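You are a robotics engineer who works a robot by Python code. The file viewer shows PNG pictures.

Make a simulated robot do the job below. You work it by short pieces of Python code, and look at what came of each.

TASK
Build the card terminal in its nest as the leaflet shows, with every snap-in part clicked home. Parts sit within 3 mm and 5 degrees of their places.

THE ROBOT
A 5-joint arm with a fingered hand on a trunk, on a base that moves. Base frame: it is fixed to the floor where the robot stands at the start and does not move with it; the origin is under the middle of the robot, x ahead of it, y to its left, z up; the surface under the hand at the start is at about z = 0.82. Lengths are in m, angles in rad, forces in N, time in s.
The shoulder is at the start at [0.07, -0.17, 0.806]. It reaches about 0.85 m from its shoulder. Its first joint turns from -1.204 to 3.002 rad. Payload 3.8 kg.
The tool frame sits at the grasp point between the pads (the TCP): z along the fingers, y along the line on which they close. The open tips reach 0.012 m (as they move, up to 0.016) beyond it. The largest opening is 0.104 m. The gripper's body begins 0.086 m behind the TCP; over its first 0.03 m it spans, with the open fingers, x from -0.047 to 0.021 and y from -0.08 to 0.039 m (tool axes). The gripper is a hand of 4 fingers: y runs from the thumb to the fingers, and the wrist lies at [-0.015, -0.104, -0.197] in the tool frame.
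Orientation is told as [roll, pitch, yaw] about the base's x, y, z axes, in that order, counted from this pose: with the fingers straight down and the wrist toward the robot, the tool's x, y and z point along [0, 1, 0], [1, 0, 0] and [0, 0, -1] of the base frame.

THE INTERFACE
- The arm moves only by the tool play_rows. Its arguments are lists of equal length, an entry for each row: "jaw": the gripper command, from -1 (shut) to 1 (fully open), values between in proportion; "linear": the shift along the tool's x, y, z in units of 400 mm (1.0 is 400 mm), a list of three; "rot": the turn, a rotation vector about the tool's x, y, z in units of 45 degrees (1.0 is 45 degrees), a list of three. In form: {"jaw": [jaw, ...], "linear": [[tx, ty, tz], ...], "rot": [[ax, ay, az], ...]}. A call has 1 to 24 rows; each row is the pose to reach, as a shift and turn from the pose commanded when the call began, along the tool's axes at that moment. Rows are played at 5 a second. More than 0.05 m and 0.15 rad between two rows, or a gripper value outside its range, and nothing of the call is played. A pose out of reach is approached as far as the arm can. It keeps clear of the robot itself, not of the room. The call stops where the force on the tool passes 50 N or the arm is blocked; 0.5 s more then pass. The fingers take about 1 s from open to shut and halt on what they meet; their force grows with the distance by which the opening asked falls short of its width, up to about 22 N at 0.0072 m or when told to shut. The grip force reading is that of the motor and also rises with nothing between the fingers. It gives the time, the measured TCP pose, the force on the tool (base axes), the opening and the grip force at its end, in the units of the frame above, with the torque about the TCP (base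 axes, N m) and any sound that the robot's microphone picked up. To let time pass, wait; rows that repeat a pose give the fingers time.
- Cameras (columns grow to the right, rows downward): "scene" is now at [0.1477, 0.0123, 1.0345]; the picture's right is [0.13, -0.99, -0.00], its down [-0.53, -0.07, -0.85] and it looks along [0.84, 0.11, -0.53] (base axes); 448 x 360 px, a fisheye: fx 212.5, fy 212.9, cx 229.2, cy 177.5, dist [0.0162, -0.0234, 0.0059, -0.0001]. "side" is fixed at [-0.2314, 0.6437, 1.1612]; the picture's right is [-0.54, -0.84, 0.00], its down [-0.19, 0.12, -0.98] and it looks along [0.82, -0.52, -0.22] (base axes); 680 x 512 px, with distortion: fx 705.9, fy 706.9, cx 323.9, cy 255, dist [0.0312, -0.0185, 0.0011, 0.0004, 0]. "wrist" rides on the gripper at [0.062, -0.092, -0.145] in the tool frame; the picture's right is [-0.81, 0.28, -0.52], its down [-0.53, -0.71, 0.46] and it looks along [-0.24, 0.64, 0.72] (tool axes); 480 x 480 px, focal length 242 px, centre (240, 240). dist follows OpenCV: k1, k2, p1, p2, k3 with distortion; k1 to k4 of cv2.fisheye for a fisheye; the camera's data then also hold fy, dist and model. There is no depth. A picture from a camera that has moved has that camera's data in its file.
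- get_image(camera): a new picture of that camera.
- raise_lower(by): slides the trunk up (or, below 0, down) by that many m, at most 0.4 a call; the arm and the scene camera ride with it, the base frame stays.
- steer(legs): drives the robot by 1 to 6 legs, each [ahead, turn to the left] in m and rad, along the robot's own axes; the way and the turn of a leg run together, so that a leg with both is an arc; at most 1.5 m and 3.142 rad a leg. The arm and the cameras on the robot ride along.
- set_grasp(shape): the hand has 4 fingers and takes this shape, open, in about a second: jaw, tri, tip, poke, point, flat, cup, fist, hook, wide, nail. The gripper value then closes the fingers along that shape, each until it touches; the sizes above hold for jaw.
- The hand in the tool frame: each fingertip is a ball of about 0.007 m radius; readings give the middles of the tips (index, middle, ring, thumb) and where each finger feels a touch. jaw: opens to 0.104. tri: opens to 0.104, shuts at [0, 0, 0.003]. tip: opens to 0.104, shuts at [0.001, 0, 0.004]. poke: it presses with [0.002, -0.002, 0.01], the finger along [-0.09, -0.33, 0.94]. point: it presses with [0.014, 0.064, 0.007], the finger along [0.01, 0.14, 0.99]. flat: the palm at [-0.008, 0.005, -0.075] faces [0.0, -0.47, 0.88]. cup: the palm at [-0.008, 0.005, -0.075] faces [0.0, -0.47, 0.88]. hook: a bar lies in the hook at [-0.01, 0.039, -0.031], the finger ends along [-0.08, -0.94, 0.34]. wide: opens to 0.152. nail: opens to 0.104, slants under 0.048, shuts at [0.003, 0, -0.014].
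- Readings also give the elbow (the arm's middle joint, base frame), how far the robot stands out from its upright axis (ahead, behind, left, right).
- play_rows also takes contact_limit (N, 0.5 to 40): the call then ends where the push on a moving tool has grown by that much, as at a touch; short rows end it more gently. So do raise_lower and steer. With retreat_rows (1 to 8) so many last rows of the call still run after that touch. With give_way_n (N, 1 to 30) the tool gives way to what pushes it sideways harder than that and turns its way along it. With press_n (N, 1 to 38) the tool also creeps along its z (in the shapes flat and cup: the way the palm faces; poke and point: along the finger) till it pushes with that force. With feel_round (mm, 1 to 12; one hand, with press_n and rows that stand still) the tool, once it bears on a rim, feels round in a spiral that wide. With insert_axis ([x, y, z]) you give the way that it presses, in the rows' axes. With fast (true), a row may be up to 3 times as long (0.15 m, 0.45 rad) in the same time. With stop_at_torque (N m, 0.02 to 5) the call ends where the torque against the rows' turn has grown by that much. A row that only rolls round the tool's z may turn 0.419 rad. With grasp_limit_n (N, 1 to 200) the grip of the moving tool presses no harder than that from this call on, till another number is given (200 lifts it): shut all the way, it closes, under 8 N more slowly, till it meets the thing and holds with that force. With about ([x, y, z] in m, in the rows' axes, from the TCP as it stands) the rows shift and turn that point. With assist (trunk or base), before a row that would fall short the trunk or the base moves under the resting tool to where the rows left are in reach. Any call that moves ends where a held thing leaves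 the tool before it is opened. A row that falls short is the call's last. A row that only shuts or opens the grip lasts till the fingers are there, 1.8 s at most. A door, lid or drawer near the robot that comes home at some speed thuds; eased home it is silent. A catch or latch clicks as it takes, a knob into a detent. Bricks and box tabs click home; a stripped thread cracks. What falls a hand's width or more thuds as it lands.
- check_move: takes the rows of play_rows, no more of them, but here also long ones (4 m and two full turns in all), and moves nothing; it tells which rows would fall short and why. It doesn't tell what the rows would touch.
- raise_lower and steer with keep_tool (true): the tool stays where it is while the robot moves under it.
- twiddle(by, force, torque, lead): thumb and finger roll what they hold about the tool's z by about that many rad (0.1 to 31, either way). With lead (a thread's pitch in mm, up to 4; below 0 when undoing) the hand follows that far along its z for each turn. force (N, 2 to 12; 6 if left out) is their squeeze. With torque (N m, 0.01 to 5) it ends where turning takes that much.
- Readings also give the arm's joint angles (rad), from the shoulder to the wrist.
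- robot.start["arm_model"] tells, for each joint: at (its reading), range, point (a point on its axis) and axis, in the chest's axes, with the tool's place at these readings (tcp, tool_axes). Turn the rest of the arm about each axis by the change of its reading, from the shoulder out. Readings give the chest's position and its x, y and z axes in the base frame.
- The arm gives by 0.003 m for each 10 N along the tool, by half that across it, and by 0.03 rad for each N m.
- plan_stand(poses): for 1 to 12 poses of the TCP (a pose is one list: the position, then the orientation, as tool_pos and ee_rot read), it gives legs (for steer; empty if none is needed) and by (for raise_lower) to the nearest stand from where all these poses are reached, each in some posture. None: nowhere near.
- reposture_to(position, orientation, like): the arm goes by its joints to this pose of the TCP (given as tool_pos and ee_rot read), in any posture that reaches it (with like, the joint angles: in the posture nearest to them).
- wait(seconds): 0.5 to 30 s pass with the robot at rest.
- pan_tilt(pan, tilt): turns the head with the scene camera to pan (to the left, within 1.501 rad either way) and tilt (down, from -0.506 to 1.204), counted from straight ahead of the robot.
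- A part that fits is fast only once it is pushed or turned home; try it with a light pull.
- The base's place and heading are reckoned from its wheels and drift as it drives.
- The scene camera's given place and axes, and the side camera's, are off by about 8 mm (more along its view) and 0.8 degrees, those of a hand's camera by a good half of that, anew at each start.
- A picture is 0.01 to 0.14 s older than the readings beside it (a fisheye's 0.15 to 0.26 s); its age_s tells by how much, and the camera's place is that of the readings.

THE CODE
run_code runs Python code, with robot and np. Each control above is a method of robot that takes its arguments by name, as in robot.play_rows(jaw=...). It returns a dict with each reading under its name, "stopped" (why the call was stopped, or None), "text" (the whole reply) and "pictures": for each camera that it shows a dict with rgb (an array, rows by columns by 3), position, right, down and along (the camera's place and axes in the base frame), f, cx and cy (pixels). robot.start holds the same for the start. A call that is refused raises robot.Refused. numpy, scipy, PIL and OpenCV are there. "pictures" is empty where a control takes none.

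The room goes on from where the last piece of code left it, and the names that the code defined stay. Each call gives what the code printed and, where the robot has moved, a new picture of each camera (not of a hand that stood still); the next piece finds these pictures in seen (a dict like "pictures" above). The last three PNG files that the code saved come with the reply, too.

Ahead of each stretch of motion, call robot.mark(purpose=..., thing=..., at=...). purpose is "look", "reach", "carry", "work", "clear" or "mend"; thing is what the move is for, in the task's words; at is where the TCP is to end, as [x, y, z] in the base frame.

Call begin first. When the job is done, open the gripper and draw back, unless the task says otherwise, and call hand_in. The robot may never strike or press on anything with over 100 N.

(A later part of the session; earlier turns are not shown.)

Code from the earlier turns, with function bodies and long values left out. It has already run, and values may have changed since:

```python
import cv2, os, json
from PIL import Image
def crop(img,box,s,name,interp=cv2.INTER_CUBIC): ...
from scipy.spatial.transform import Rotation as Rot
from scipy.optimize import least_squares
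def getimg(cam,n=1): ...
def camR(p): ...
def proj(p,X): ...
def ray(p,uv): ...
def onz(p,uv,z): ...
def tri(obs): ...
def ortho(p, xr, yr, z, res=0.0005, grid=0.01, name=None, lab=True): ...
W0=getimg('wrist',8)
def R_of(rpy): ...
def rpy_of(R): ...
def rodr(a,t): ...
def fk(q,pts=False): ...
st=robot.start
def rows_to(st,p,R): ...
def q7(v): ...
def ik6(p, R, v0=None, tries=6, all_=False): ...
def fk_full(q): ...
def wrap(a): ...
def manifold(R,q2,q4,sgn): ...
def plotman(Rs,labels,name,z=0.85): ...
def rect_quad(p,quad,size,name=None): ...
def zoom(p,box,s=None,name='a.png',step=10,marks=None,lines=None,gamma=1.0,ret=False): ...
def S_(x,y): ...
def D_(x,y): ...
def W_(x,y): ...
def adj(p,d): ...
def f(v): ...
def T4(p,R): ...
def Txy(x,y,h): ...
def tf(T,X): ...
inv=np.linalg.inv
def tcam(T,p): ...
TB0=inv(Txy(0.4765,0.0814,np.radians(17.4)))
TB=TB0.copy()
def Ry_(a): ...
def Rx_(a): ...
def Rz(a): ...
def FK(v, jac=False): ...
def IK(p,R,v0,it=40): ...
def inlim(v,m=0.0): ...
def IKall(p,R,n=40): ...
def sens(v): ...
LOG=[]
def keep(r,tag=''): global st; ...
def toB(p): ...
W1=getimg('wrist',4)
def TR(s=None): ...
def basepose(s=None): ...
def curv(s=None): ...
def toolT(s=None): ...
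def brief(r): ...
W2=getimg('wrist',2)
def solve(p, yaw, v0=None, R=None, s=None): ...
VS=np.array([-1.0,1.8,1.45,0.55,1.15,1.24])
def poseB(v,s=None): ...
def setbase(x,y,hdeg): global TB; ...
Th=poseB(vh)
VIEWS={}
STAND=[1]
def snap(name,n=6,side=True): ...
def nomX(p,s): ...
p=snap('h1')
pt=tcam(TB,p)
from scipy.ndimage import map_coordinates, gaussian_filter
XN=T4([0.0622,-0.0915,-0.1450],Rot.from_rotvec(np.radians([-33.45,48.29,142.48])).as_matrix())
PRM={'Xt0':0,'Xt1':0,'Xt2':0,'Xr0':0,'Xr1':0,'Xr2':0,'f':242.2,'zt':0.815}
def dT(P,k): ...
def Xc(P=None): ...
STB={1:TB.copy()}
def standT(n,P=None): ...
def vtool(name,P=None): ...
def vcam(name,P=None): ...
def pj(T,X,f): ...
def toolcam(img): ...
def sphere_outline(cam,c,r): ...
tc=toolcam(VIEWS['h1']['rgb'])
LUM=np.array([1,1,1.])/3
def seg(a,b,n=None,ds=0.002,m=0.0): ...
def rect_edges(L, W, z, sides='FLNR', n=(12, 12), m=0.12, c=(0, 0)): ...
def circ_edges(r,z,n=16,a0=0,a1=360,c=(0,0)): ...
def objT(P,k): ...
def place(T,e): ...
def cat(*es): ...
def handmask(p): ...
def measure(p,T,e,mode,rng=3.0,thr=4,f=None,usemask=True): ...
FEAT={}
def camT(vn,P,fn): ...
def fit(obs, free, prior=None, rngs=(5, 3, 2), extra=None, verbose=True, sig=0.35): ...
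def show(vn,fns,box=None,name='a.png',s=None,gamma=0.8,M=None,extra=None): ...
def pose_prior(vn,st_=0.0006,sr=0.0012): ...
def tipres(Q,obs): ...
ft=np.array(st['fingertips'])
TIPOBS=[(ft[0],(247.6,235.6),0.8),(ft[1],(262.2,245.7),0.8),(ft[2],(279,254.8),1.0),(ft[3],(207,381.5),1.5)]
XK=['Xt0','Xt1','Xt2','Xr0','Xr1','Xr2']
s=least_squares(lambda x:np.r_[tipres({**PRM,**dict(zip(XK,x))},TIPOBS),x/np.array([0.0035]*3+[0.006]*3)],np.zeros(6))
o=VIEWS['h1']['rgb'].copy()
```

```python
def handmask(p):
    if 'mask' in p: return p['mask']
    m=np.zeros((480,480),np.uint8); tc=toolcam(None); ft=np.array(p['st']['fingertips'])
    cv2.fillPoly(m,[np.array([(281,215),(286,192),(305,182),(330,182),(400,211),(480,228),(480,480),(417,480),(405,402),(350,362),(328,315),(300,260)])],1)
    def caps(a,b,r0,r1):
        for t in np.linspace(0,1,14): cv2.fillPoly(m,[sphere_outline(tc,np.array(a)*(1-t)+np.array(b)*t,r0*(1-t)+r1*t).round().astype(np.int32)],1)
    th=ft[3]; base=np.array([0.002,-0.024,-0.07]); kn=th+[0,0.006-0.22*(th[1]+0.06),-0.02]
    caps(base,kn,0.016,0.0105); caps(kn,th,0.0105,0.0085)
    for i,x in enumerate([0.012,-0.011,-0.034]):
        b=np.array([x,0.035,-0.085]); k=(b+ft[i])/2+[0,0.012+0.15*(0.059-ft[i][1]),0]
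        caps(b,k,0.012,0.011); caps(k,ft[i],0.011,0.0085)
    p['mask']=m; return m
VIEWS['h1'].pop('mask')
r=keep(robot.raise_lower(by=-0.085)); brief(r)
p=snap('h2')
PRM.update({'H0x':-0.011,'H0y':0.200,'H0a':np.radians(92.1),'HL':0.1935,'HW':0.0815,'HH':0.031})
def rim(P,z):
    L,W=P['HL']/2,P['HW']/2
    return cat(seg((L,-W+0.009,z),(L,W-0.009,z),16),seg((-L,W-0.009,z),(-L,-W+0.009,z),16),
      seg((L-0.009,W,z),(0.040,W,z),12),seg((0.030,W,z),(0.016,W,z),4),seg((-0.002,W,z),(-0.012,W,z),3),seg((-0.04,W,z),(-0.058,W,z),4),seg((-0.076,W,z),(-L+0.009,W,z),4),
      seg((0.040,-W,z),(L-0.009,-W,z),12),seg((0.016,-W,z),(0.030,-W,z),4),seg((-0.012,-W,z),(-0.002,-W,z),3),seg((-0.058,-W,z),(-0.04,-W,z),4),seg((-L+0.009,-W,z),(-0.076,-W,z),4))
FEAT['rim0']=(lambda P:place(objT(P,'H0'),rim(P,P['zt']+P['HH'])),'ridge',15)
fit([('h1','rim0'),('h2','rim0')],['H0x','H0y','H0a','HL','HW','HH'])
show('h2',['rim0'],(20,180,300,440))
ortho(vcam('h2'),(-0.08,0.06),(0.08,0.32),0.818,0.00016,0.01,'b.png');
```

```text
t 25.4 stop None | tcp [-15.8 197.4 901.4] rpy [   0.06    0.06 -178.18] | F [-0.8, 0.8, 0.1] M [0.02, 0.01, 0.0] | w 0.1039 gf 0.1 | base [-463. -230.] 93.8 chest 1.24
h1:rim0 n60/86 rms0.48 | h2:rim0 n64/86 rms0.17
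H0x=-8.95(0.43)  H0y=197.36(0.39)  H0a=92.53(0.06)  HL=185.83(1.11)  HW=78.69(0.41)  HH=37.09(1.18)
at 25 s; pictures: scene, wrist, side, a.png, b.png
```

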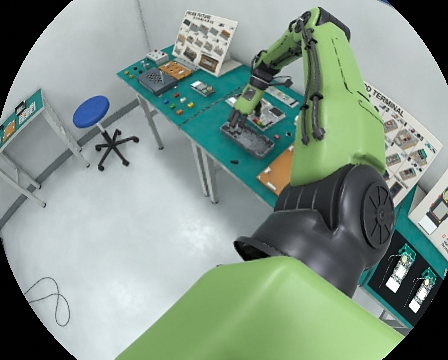

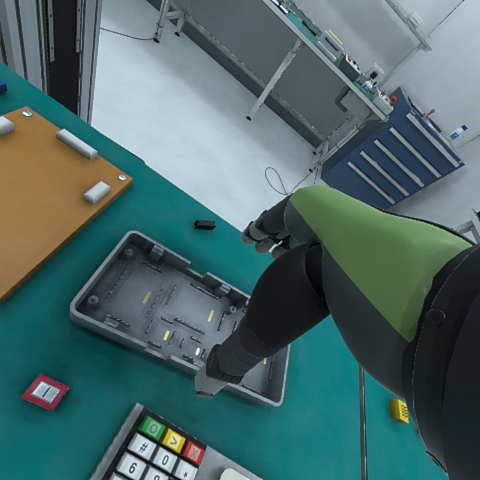

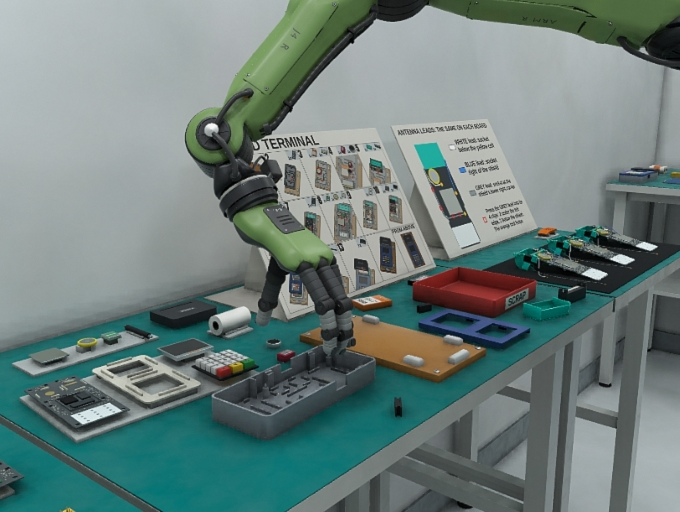

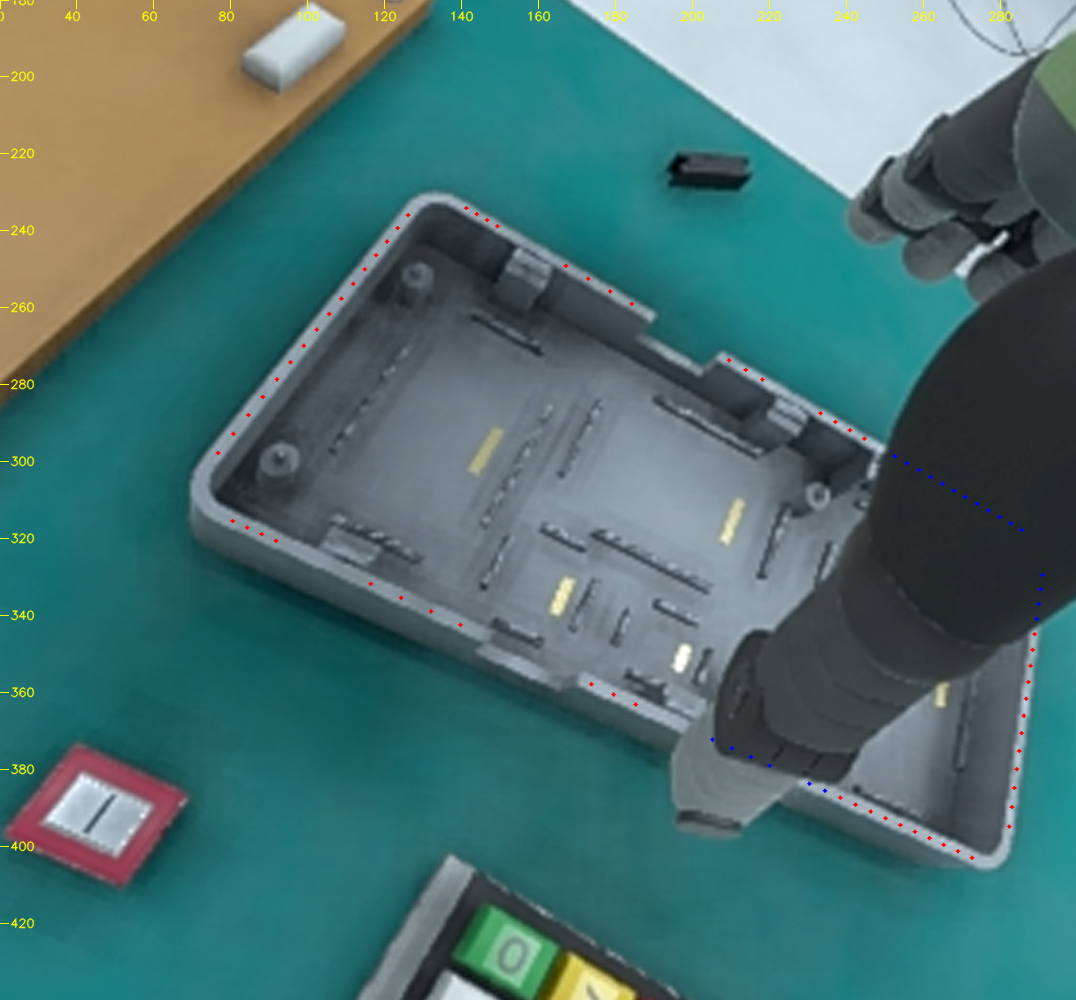

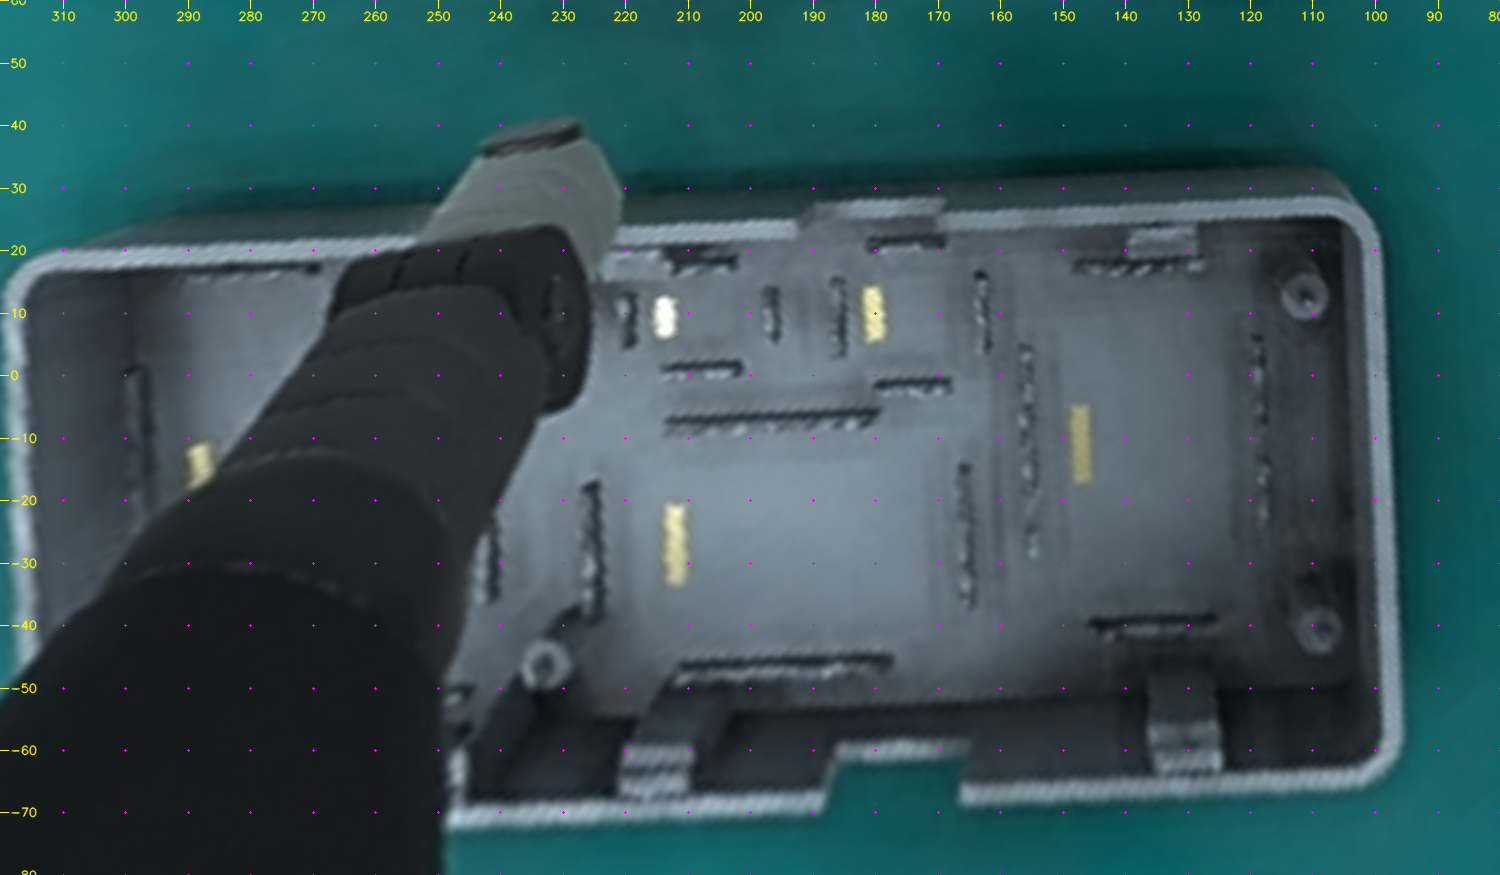

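```python
for tag,s_ in LOG[-3:]:
    v=curv(s_); T=poseB(v,s_); print((np.array(s_['tool_pos'])-T[:3,3])*1000,np.array(s_['ee_rot'])-rpy_of(T[:3,:3]),v,s_['chest position'],s_['chest axes'][2])
print('cmd',Th[:3,3],rpy_of(Th[:3,:3]), st['tool_pos'],st['ee_rot'])
def solveT(p,yaw,v0=None,R=None): return solve(p,yaw,v0,R)
vc=IK(*(lambda T:(T[:3,3],T[:3,:3]))(inv(TR())@T4(st['tool_pos'],R_of(st['ee_rot']))),curv()); print(vc,curv())
v=solve([-0.010,0.199,0.84],182.4); print(v)
vh=v.copy(); vh[5]=vc[5]; T1=poseB(vh); print(TB@T1)
for dz in (0,0.002,0.004,0.008,-0.004,-0.008,-0.016):
    l,rr=rows_to(st,T1[:3,3]+[0,0,dz],T1[:3,:3]); print(dz,robot.check_move(jaw=[1],linear=[l],rot=[rr])['text'].split('\n')[0])
```

```text
[-0.7157  1.3506 -0.9746] [ 0.0003  0.0032 -0.0018] [ 2.22   -0.169   0.361  -1.934   0.169   1.3253] [0.1226, -0.2736, 1.3253] [-0.0008, 0.0021, 1.0]
[ 2.1728 -0.5087 -1.2247] [-0.0002 -0.0003  0.0004] [-1.094   2.098   1.192   1.147   0.723   1.3246] [0.1231, -0.2754, 1.3246] [0.0001, 0.0003, 1.0]
[ 1.9408 -1.2197 -0.1532] [-0.0002 -0.0003 -0.0006] [-1.094  2.098  1.189  1.15   0.723  1.24 ] [0.1242, -0.2771, 1.24] [0.0, -0.0002, 1.0]
cmd [0.3905 0.2826 0.986 ] [ 0.      0.     -2.7488] [0.3908, 0.2821, 0.9014] [0.001, 0.001, -2.752]
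[-1.0978  2.0937  1.1875  1.1495  0.718   1.2416] [-1.094  2.098  1.189  1.15   0.723  1.24 ]
[-1.1004  2.0962  1.1571  1.1829  0.7095  1.1751]
[[ 0.0419 -0.9991  0.     -0.01  ]
 [-0.9991 -0.0419  0.      0.199 ]
 [-0.     -0.     -1.      0.9065]
 [ 0.      0.      0.      1.    ]]
0 every row is in reach
0.002 every row is in reach
0.004 every row is in reach
0.008 would fall short: row 1 (row 1: the arm can't take that pose from this posture; short by 0.008 m and 0.0 rad; no clear posture reaches the last pose from here; with assist the robot looks for a place from which the rows are in reach)
-0.004 every row is in reach
-0.008 would fall short: row 1 (row 1: the arm can't take that pose from this posture; short by 0.005 m and 0.0 rad; no clear posture reaches the last pose from here; with assist the robot looks for a place from which the rows are in reach)
-0.016 would fall short: row 1 (row 1: the arm can't take that pose from this posture; short by 0.011 m and 0.017 rad; no clear posture reaches the last pose from here; with assist the robot looks for a place from which the rows are in reach)
at 25 s; pictures: scene, wrist, side
```

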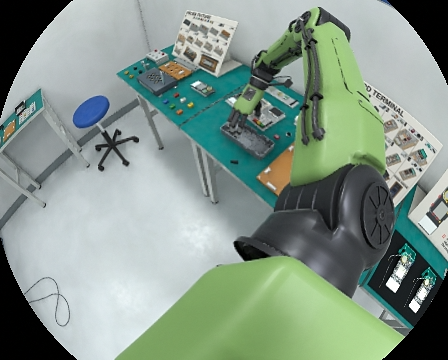

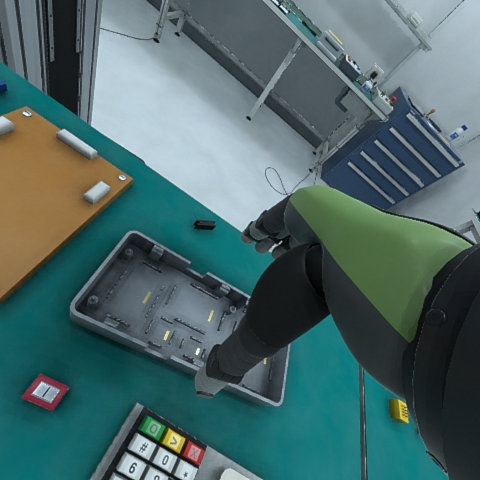

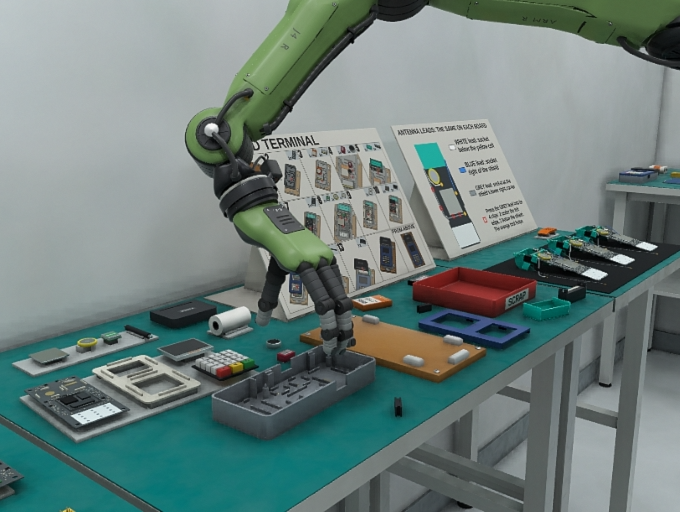

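```python
def cmdpose():
    ft=np.array(st['fingertips']); offs=[np.zeros(3),np.array([1.2,0.00033,0.00066]),np.array([0.00066,1.2,0.00033]),np.array([0.00033,0.00066,-1.2])]; A=[];B=[]
    for o in offs:
        c=robot.check_move(jaw=[1],linear=[(o/0.4).tolist()],rot=[[0,0,0]])
        B.append(np.array(c['fingertips at the last pose, as now bent (base frame)'])); A.append(ft+o)
    A=np.vstack(A);B=np.vstack(B); ca,cb=A.mean(0),B.mean(0); U,_,V=np.linalg.svd((B-cb).T@(A-ca)); R=U@V
    return T4(cb-R@ca,R)
C=cmdpose(); print(C[:3,3],rpy_of(C[:3,:3]))
vc=IK(*(lambda T:(T[:3,3],T[:3,:3]))(inv(TR())@C),curv()); print(vc,curv())
```

```text
[0.3901 0.2822 0.9011] [-0.0005  0.0008 -2.7488]
[-1.0971  2.0949  1.1892  1.1488  0.7158  1.2412] [-1.094  2.098  1.189  1.15   0.723  1.24 ]
at 25 s; pictures: scene, wrist, side
```

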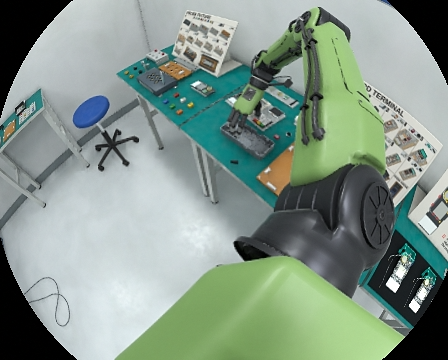

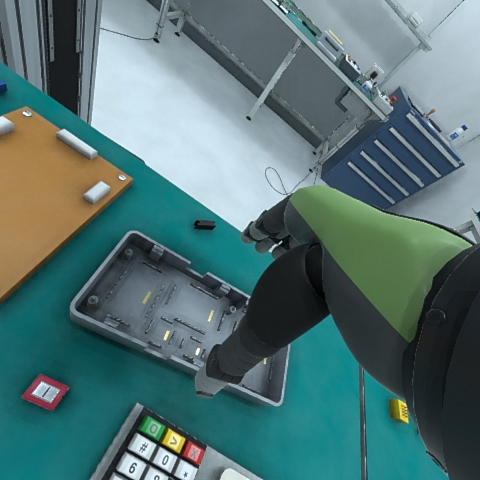

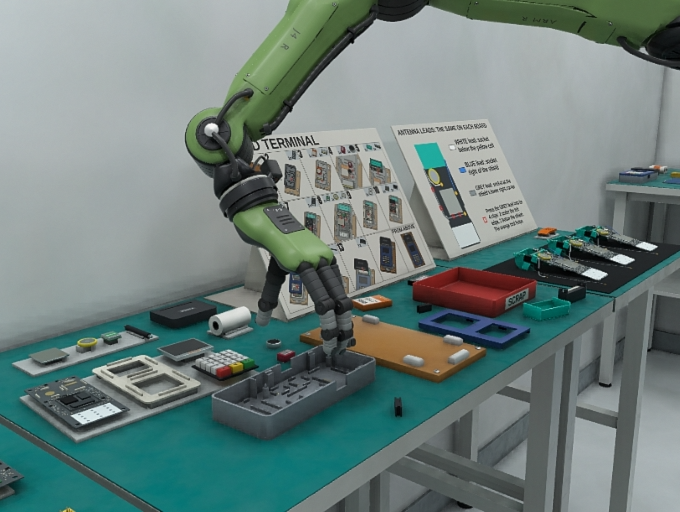

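```python
JAW=[1.0]
def ikB(T,v0=None):
    A=inv(TR())@T; return IK(A[:3,3],A[:3,:3],curv() if v0 is None else v0)
def plan_arm(Tb,C=None,speed=1.0,via=None):
    # Tb: wanted tool pose in bench frame (z ignored); returns rows' poses in odometry frame
    C=cmdpose() if C is None else C
    vc=ikB(C); h=float(np.clip(vc[5],curv()[5]-0.0012,curv()[5]+0.0012))
    vt=ikB(inv(TB)@Tb,vc)
    if vt is None or not inlim(np.r_[vt[:5],1.0],0.0) or np.abs(vt[:5]-vc[:5]).max()>2.2: vt=ikB(inv(TB)@Tb,VS)
    assert vt is not None and inlim(np.r_[vt[:5],1.0],-0.02),vt
    need=vt[5]; vt=vt.copy(); vt[5]=h
    for n in range(1,60):
        a=np.linspace(0,1,n+1)[1:]; 
        if n>3: a=0.5*a+0.5*(3*a**2-2*a**3)
        Ts=[poseB(vc+(vt-vc)*x) for x in a]; A=[C]+Ts
        dp=max(np.linalg.norm(A[i+1][:3,3]-A[i][:3,3]) for i in range(n)); dr=max(Rot.from_matrix(A[i][:3,:3].T@A[i+1][:3,:3]).magnitude() for i in range(n))
        if dp<0.042*speed and dr<0.135*speed: break
    return C,Ts,vt,need
def play(C,Ts,jaw=None,**kw):
    j0=JAW[0]; j1=j0 if jaw is None else jaw; n=len(Ts)
    js=[float(j0+(j1-j0)*min(1,(i+1)/max(1,n-1))) for i in range(n)]
    for k in range(0,n,24):
        part=Ts[k:k+24]; Ci=inv(C)
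        lin=[((Ci@T)[:3,3]/0.4).tolist() for T in part]; rot=[(Rot.from_matrix((Ci@T)[:3,:3]).as_rotvec()/(np.pi/4)).tolist() for T in part]
        r=keep(robot.play_rows(jaw=js[k:k+24],linear=lin,rot=rot,**kw),'rows'); C=part[-1]
        if r['stopped']: break
    JAW[0]=j1; return r
def Tdown(x,y,yaw,z=0.85): return T4([x,y,z],R_of([0,0,np.radians(yaw)]))
def arm_to(Tb,jaw=None,speed=1.0,zmin=0.86,dry=False,**kw):
    C,Ts,vt,need=plan_arm(Tb,speed=speed); zs=[T[2,3] for T in Ts]
    if dry or len(Ts)>2: print('rows',len(Ts),'z min %.4f end %.4f'%(min(zs),zs[-1]),'v',vt,'chest for that z %.3f'%need)
    if dry: return C,Ts
    assert min(zs)>zmin,('too low',min(zs))
    r=play(C,Ts,jaw,**kw); brief(r); return r
def lift(by,**kw):
    r=keep(robot.raise_lower(by=float(by),**kw),'trunk'); brief(r); return r
def to_z(z,**kw): return lift(z-st['tool_pos'][2],**kw)
def grip(j,n=1,**kw):
    r=keep(robot.play_rows(jaw=[float(j)]*n,linear=[[0,0,0]]*n,rot=[[0,0,0]]*n,**kw),'grip'); JAW[0]=j; brief(r); print('   tips',r['fingertips']); return r
arm_to(Tdown(-0.010,0.199,182.4))
to_z(0.842,contact_limit=6)
p=snap('h3')
fit([('h1','rim0'),('h2','rim0'),('h3','rim0')],['H0x','H0y','H0a','HL','HW','HH']+[v+'.t%d'%i for v in('h1','h2','h3') for i in range(3)],{**pose_prior('h1'),**pose_prior('h2'),**pose_prior('h3')} and {v+'.t%d'%i:(0,0.0007) for v in('h1','h2','h3') for i in range(3)},verbose=2)
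show('h3',['rim0'],(40,140,400,440)); zoom(p['side'],(200,270,400,450),6,'b.png')
```

```text
t 26.1 stop None | tcp [-10.1 200.  906.3] rpy [  -0.06   -0.06 -177.72] | F [0.5, 0.5, 0.3] M [0.0, 0.01, 0.03] | w 0.1039 gf 0.1 | base [-463. -230.] 93.8 chest 1.24
   >> joints allow a turn about the tool's z of: [0.0, -0.175]
t 30.9 stop None | tcp [-10.8 198.7 841.7] rpy [  -0.06   -0.06 -177.72] | F [-0.2, -0.2, 0.9] M [-0.02, -0.02, -0.02] | w 0.1039 gf 0.1 | base [-463. -230.] 93.8 chest 1.1772
h1:rim0 n59/86 rms0.06 | h2:rim0 n64/86 rms0.11 | h3:rim0 n53/86 rms0.51
H0x=-10.86(0.78)  H0y=199.21(0.65)  H0a=92.49(0.05)  HL=190.70(1.52)  HW=80.31(0.63)  HH=32.14(1.66)  h1.t0=-0.44(0.42)  h1.t1=-0.51(0.42)  h1.t2=-0.04(0.66)  h2.t0=0.11(0.41)  h2.t1=0.40(0.41)  h2.t2=0.06(0.45)  h3.t0=0.33(0.42)  h3.t1=0.11(0.41)  h3.t2=-0.02(0.63)
at 31 s; pictures: scene, wrist, side, a.png, b.png
```

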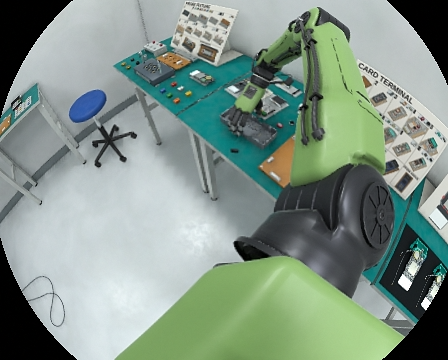

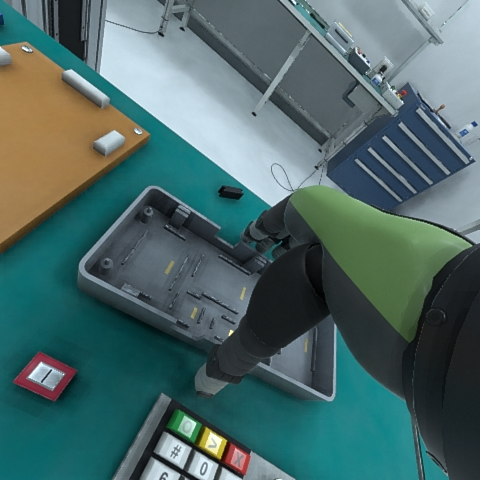

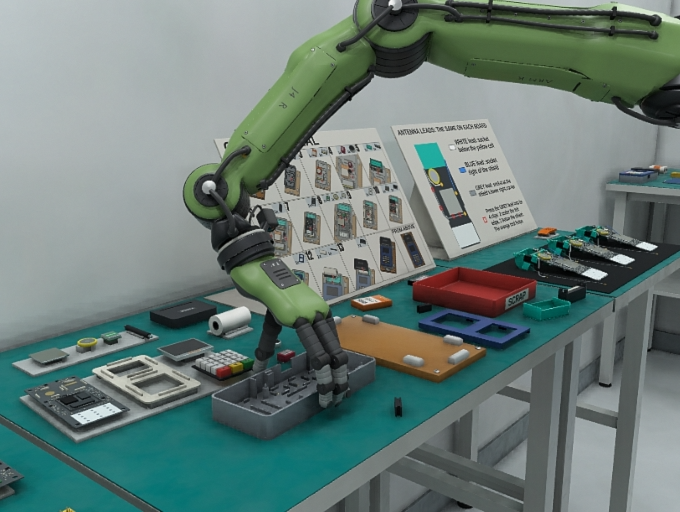

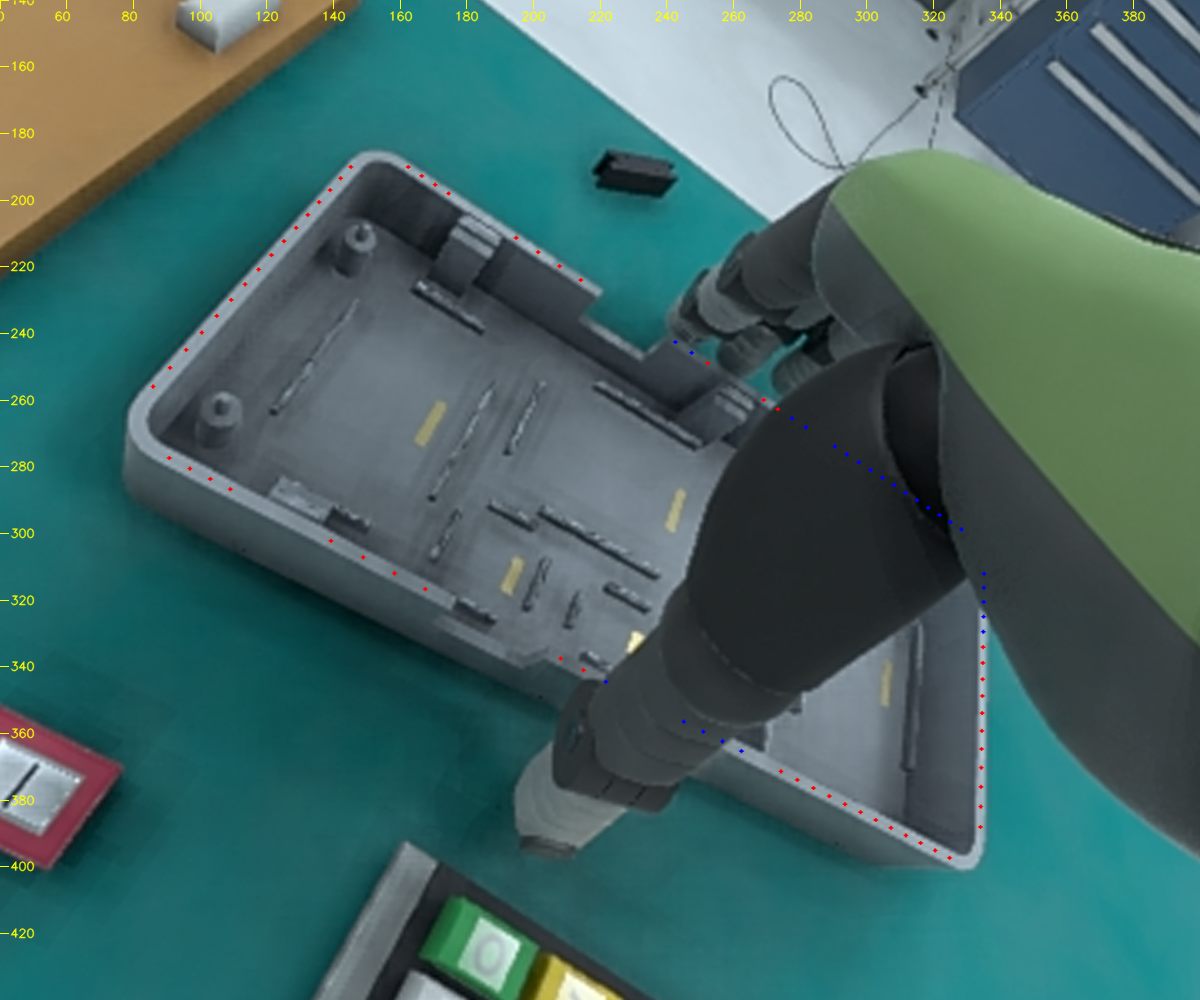

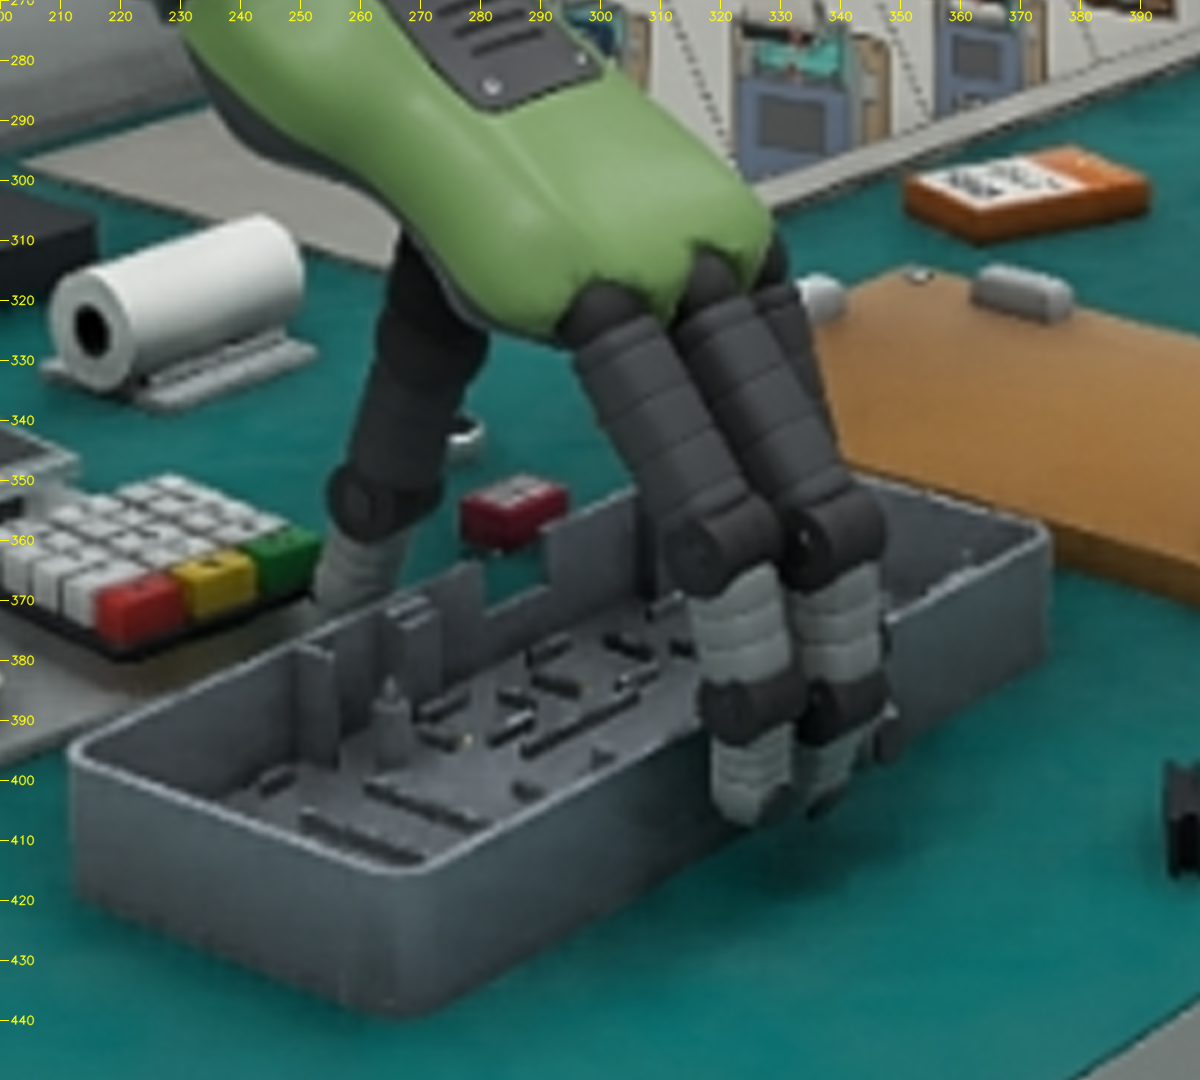

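```python
r=grip(-1,1,grasp_limit_n=14)
p=snap('h4')
robot.mark(purpose='carry',thing='lower housing',at=toB([0,0,0.85]).tolist())
r=lift(0.10); print(r['fingertips'])
p=snap('h5')
zoom(p['side'],(170,160,420,400),5,'b.png')
```

```text
t 32.2 stop None | tcp [ -9.7 198.2 840.5] rpy [  -0.06   -0.06 -177.72] | F [-1.1, -0.4, 1.0] M [-0.03, 0.01, 0.01] | w 0.0788 gf 13.8 | base [-463. -230.] 93.8 chest 1.1772
   >> mean force: [0.06, -0.28, -0.21]
   >> touch: [[0.0063, 0.0408, 0.0043], [-0.011, 0.0409, 0.0046], [-0.0266, 0.0414, 0.0003], [0.0018, -0.0435, 0.003]]
   >> joints allow a turn about the tool's z of: [0.0, -0.175]
   tips [[0.0061, 0.0456, 0.0038], [-0.011, 0.0473, 0.0035], [-0.0275, 0.0459, -0.0005], [0.0011, -0.0485, 0.0029]]
t 33.9 stop None | tcp [ -8.8 198.6 939.8] rpy [  -0.06   -0.06 -177.72] | F [0.2, 0.2, -1.0] M [-0.03, 0.01, 0.03] | w 0.0794 gf 14.3 | base [-463. -230.] 93.8 chest 1.2772
   >> touch: [[0.0061, 0.0421, 0.0042], [-0.0104, 0.0421, 0.0038], [-0.0279, 0.0411, 0.0005], [0.0003, -0.0421, 0.0023]]
[[0.0061, 0.0456, 0.0038], [-0.011, 0.0473, 0.0035], [-0.0281, 0.046, -0.0008], [-0.0002, -0.0466, 0.0027]]
at 34 s; pictures: scene, wrist, side, b.png
```

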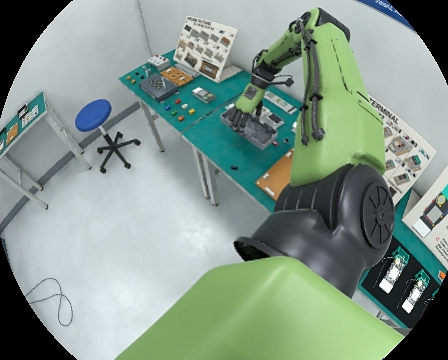

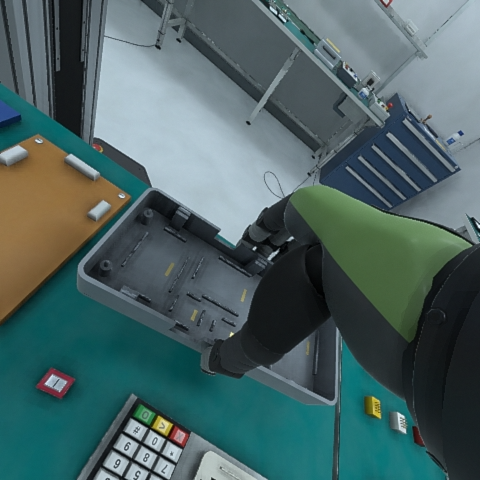

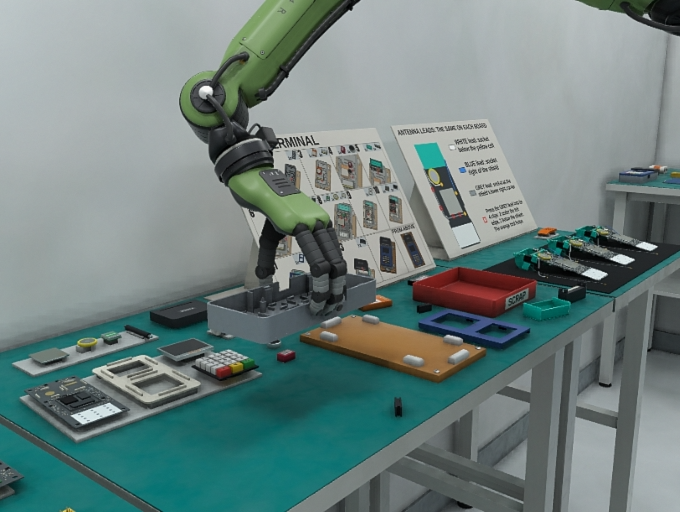

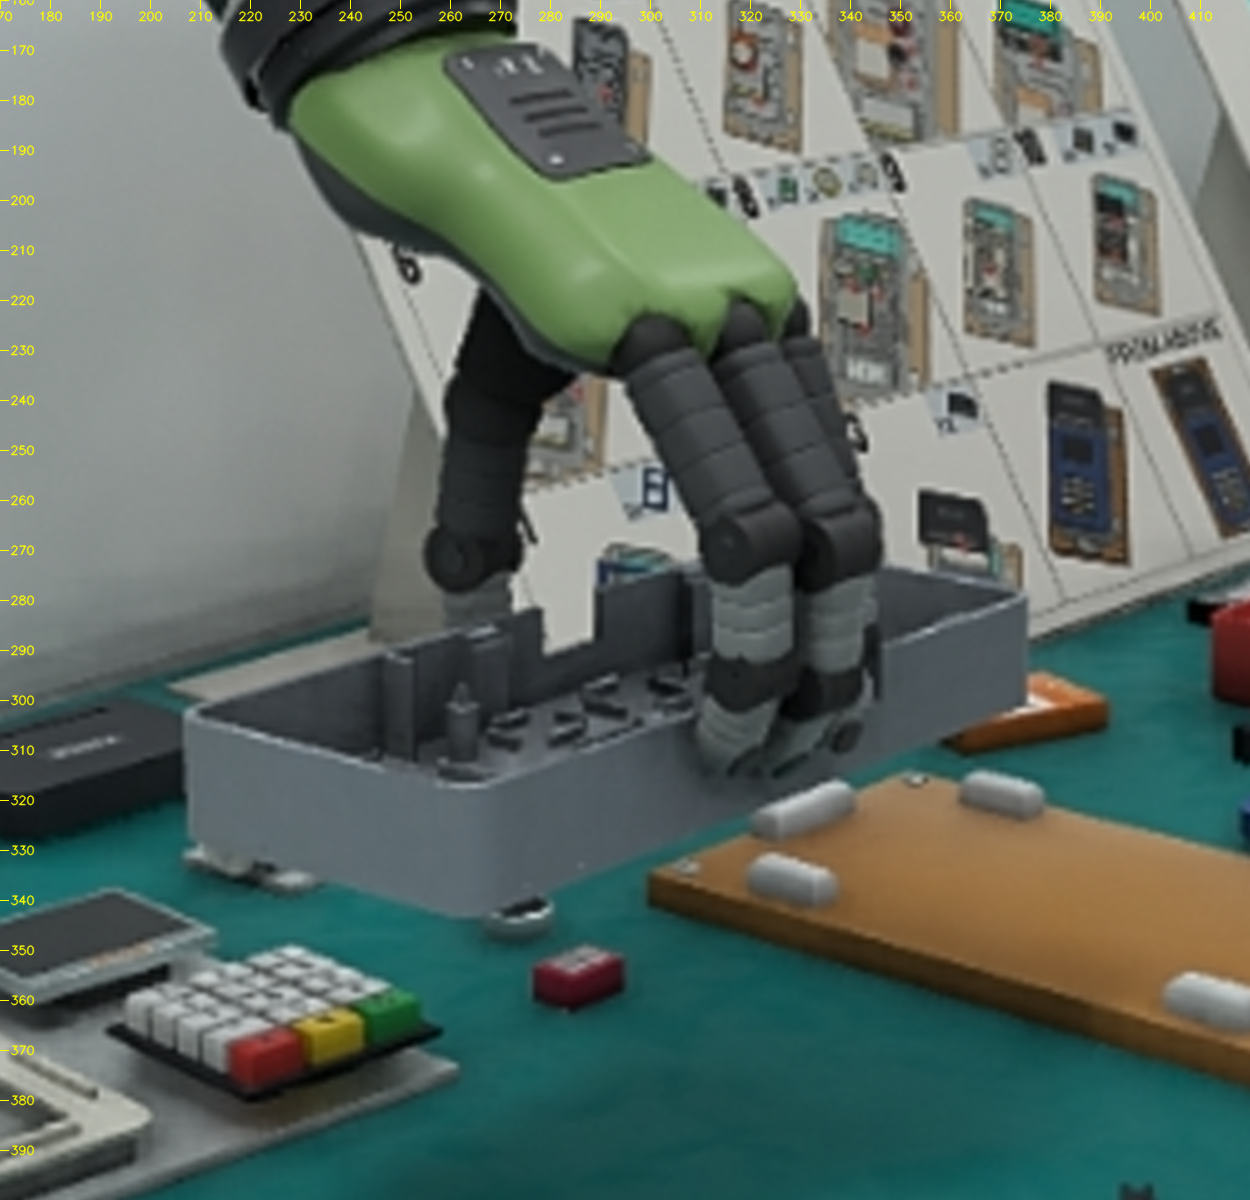

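```python
v=solve([0,0,0.849],90,VS); print(v,sens(v))
lift(v[5]+0.065-curv()[5])
arm_to(Tdown(0.0,0.001,90),speed=0.7,zmin=0.89)
p=snap('h6'); print(st['fingertips'])
zoom(p,(0,60,480,480),2.8,'a.png',20)
```

```text
[-0.8985  0.9676  1.5197  0.0026  1.02    1.4251] dq/dxy 2.7 dq/dyaw 0.6 dh/dx -0.70 dh/dy 0.18 dh/dyaw -0.12
t 36.6 stop None | tcp [  -9.6  198.3 1152.7] rpy [  -0.06   -0.06 -177.61] | F [0.1, -0.7, 0.4] M [-0.02, 0.01, 0.02] | w 0.0784 gf 14.5 | base [-463. -230.] 93.8 chest 1.4879
   >> touch: [[0.006, 0.042, 0.0038], [-0.009, 0.0419, 0.0044], [-0.0263, 0.0414, -0.0002], [-0.0008, -0.0417, 0.0028]]
rows 22 z min 0.9134 end 0.9134 v [-0.8987  0.9704  1.5221  0.0004  1.0229  1.4888] chest for that z 1.425
t 41.4 stop None | tcp [  0.2   0.  913.4] rpy [ 0.11  0.   90.25] | F [1.1, 0.9, -1.0] M [-0.03, 0.0, -0.01] | w 0.0784 gf 13.7 | base [-463. -230.] 93.8 chest 1.4877
   >> touch: [[0.0055, 0.0422, 0.004], [-0.0108, 0.0423, 0.0038], [-0.0265, 0.0415, -0.0002], [-0.0001, -0.0423, 0.0025]]
   >> joints allow a turn about the tool's z of: [0.0, 0.0]
[[0.0061, 0.0456, 0.0038], [-0.0111, 0.0473, 0.0037], [-0.0273, 0.047, -0.0003], [-0.0004, -0.0473, 0.0029]]
at 41 s; pictures: scene, wrist, side, a.png
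```

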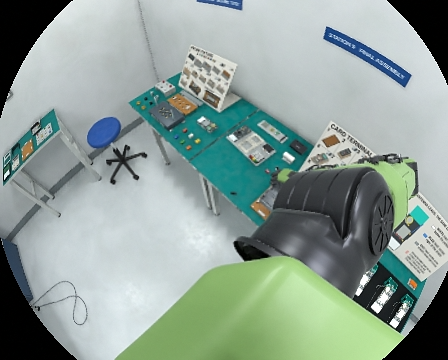

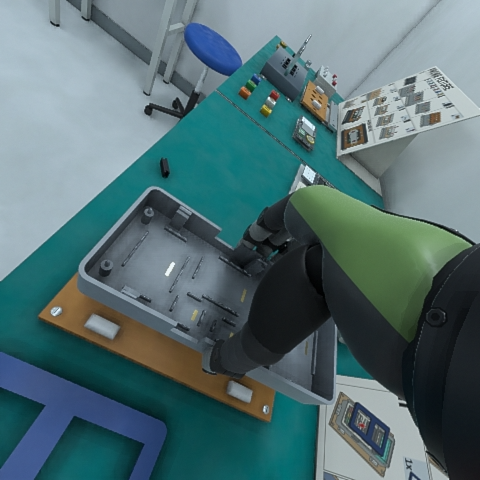

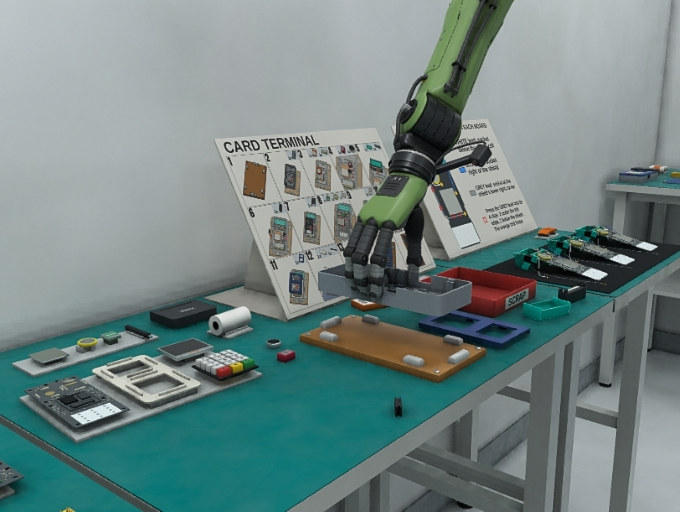

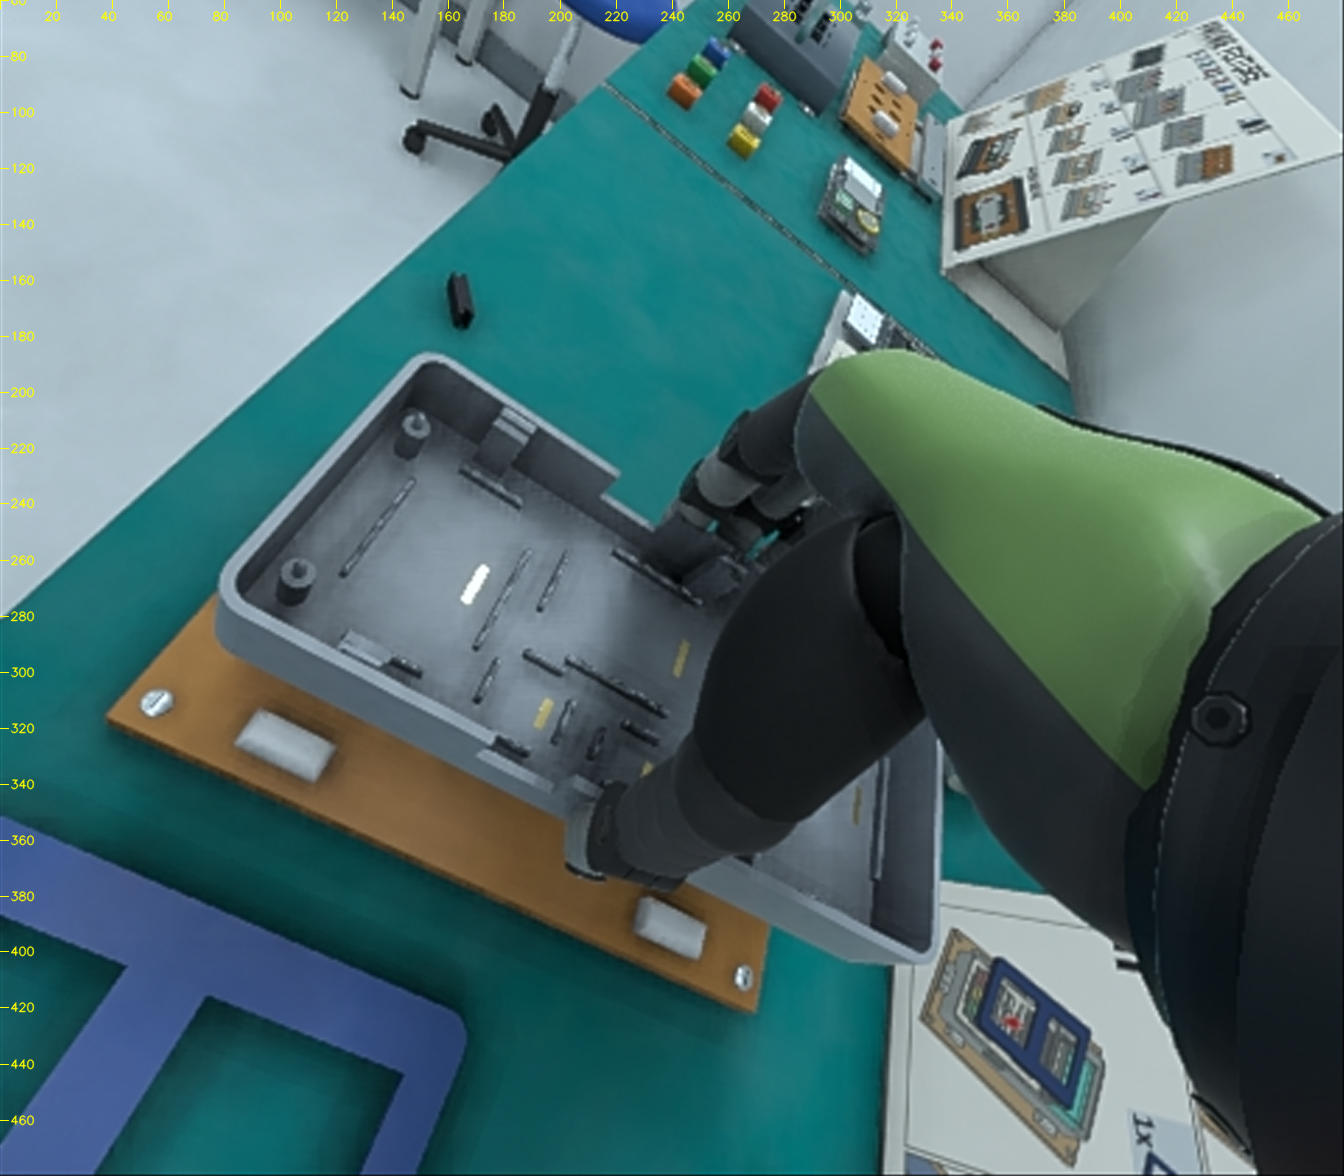

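```python
STB[0]=TB0.copy()
for nm,pp,s_ in [('w0',W0,robot.start),('w1',W1,LOG[2][1])]:
    q=dict(pp); q['st']={k:v for k,v in s_.items() if k!='pictures'}; q['stand']=0; VIEWS[nm]=q
PRM.update({'NL':0.222,'NW':0.119,'Nz':0.823,'SX':0.103,'SY':0.0515,'SR':0.0035,'Ex':-0.150,'Ea':0.0})
RCH=(1,-0.3,-0.5); BCH=(0,0.3,0.7)
for sd in 'FLNR': FEAT['n'+sd]=(lambda P,sd=sd:rect_edges(P['NL'],P['NW'],P['Nz'],sd,(30,20),0.03),RCH,12)
for nm,(a,b) in {'sFL':(1,1),'sFR':(1,-1),'sNL':(-1,1),'sNR':(-1,-1)}.items():
    FEAT[nm]=(lambda P,a=a,b=b:circ_edges(P['SR'],P['Nz']+0.0008,10,c=(a*P['SX'],b*P['SY'])),BCH,15)
FEAT['edge']=(lambda P:seg((P['Ex']-0.4*P['Ea'],0.4,P['zt']),(P['Ex']+0.4*P['Ea'],-0.4,P['zt']),60),(-1,0,0),15)
def multishow(items,name,cols=2,size=750):
    tiles=[]
    for vn,fns,box in items:
        show(vn,fns,box,'/tmp/t.png',s=size/max(box[2]-box[0],box[3]-box[1])); t=np.array(Image.open('/tmp/t.png')); c=np.zeros((size,size,3),np.uint8); c[:t.shape[0],:t.shape[1]]=t[:size,:size]; tiles.append(c)
    while len(tiles)%cols: tiles.append(np.zeros_like(tiles[0]))
    Image.fromarray(np.vstack([np.hstack(tiles[i:i+cols]) for i in range(0,len(tiles),cols)])).save(name)
NALL=['nF','nL','nN','nR','sFL','sFR','sNL','sNR','edge']
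multishow([('h1',NALL,(0,120,240,360)),('h3',NALL,(0,20,240,260)),('h6',NALL,(0,170,300,470)),('w1',NALL,(0,320,160,480))],'a.png')
```

```text
at 41 s; pictures: t.png, a.png
```

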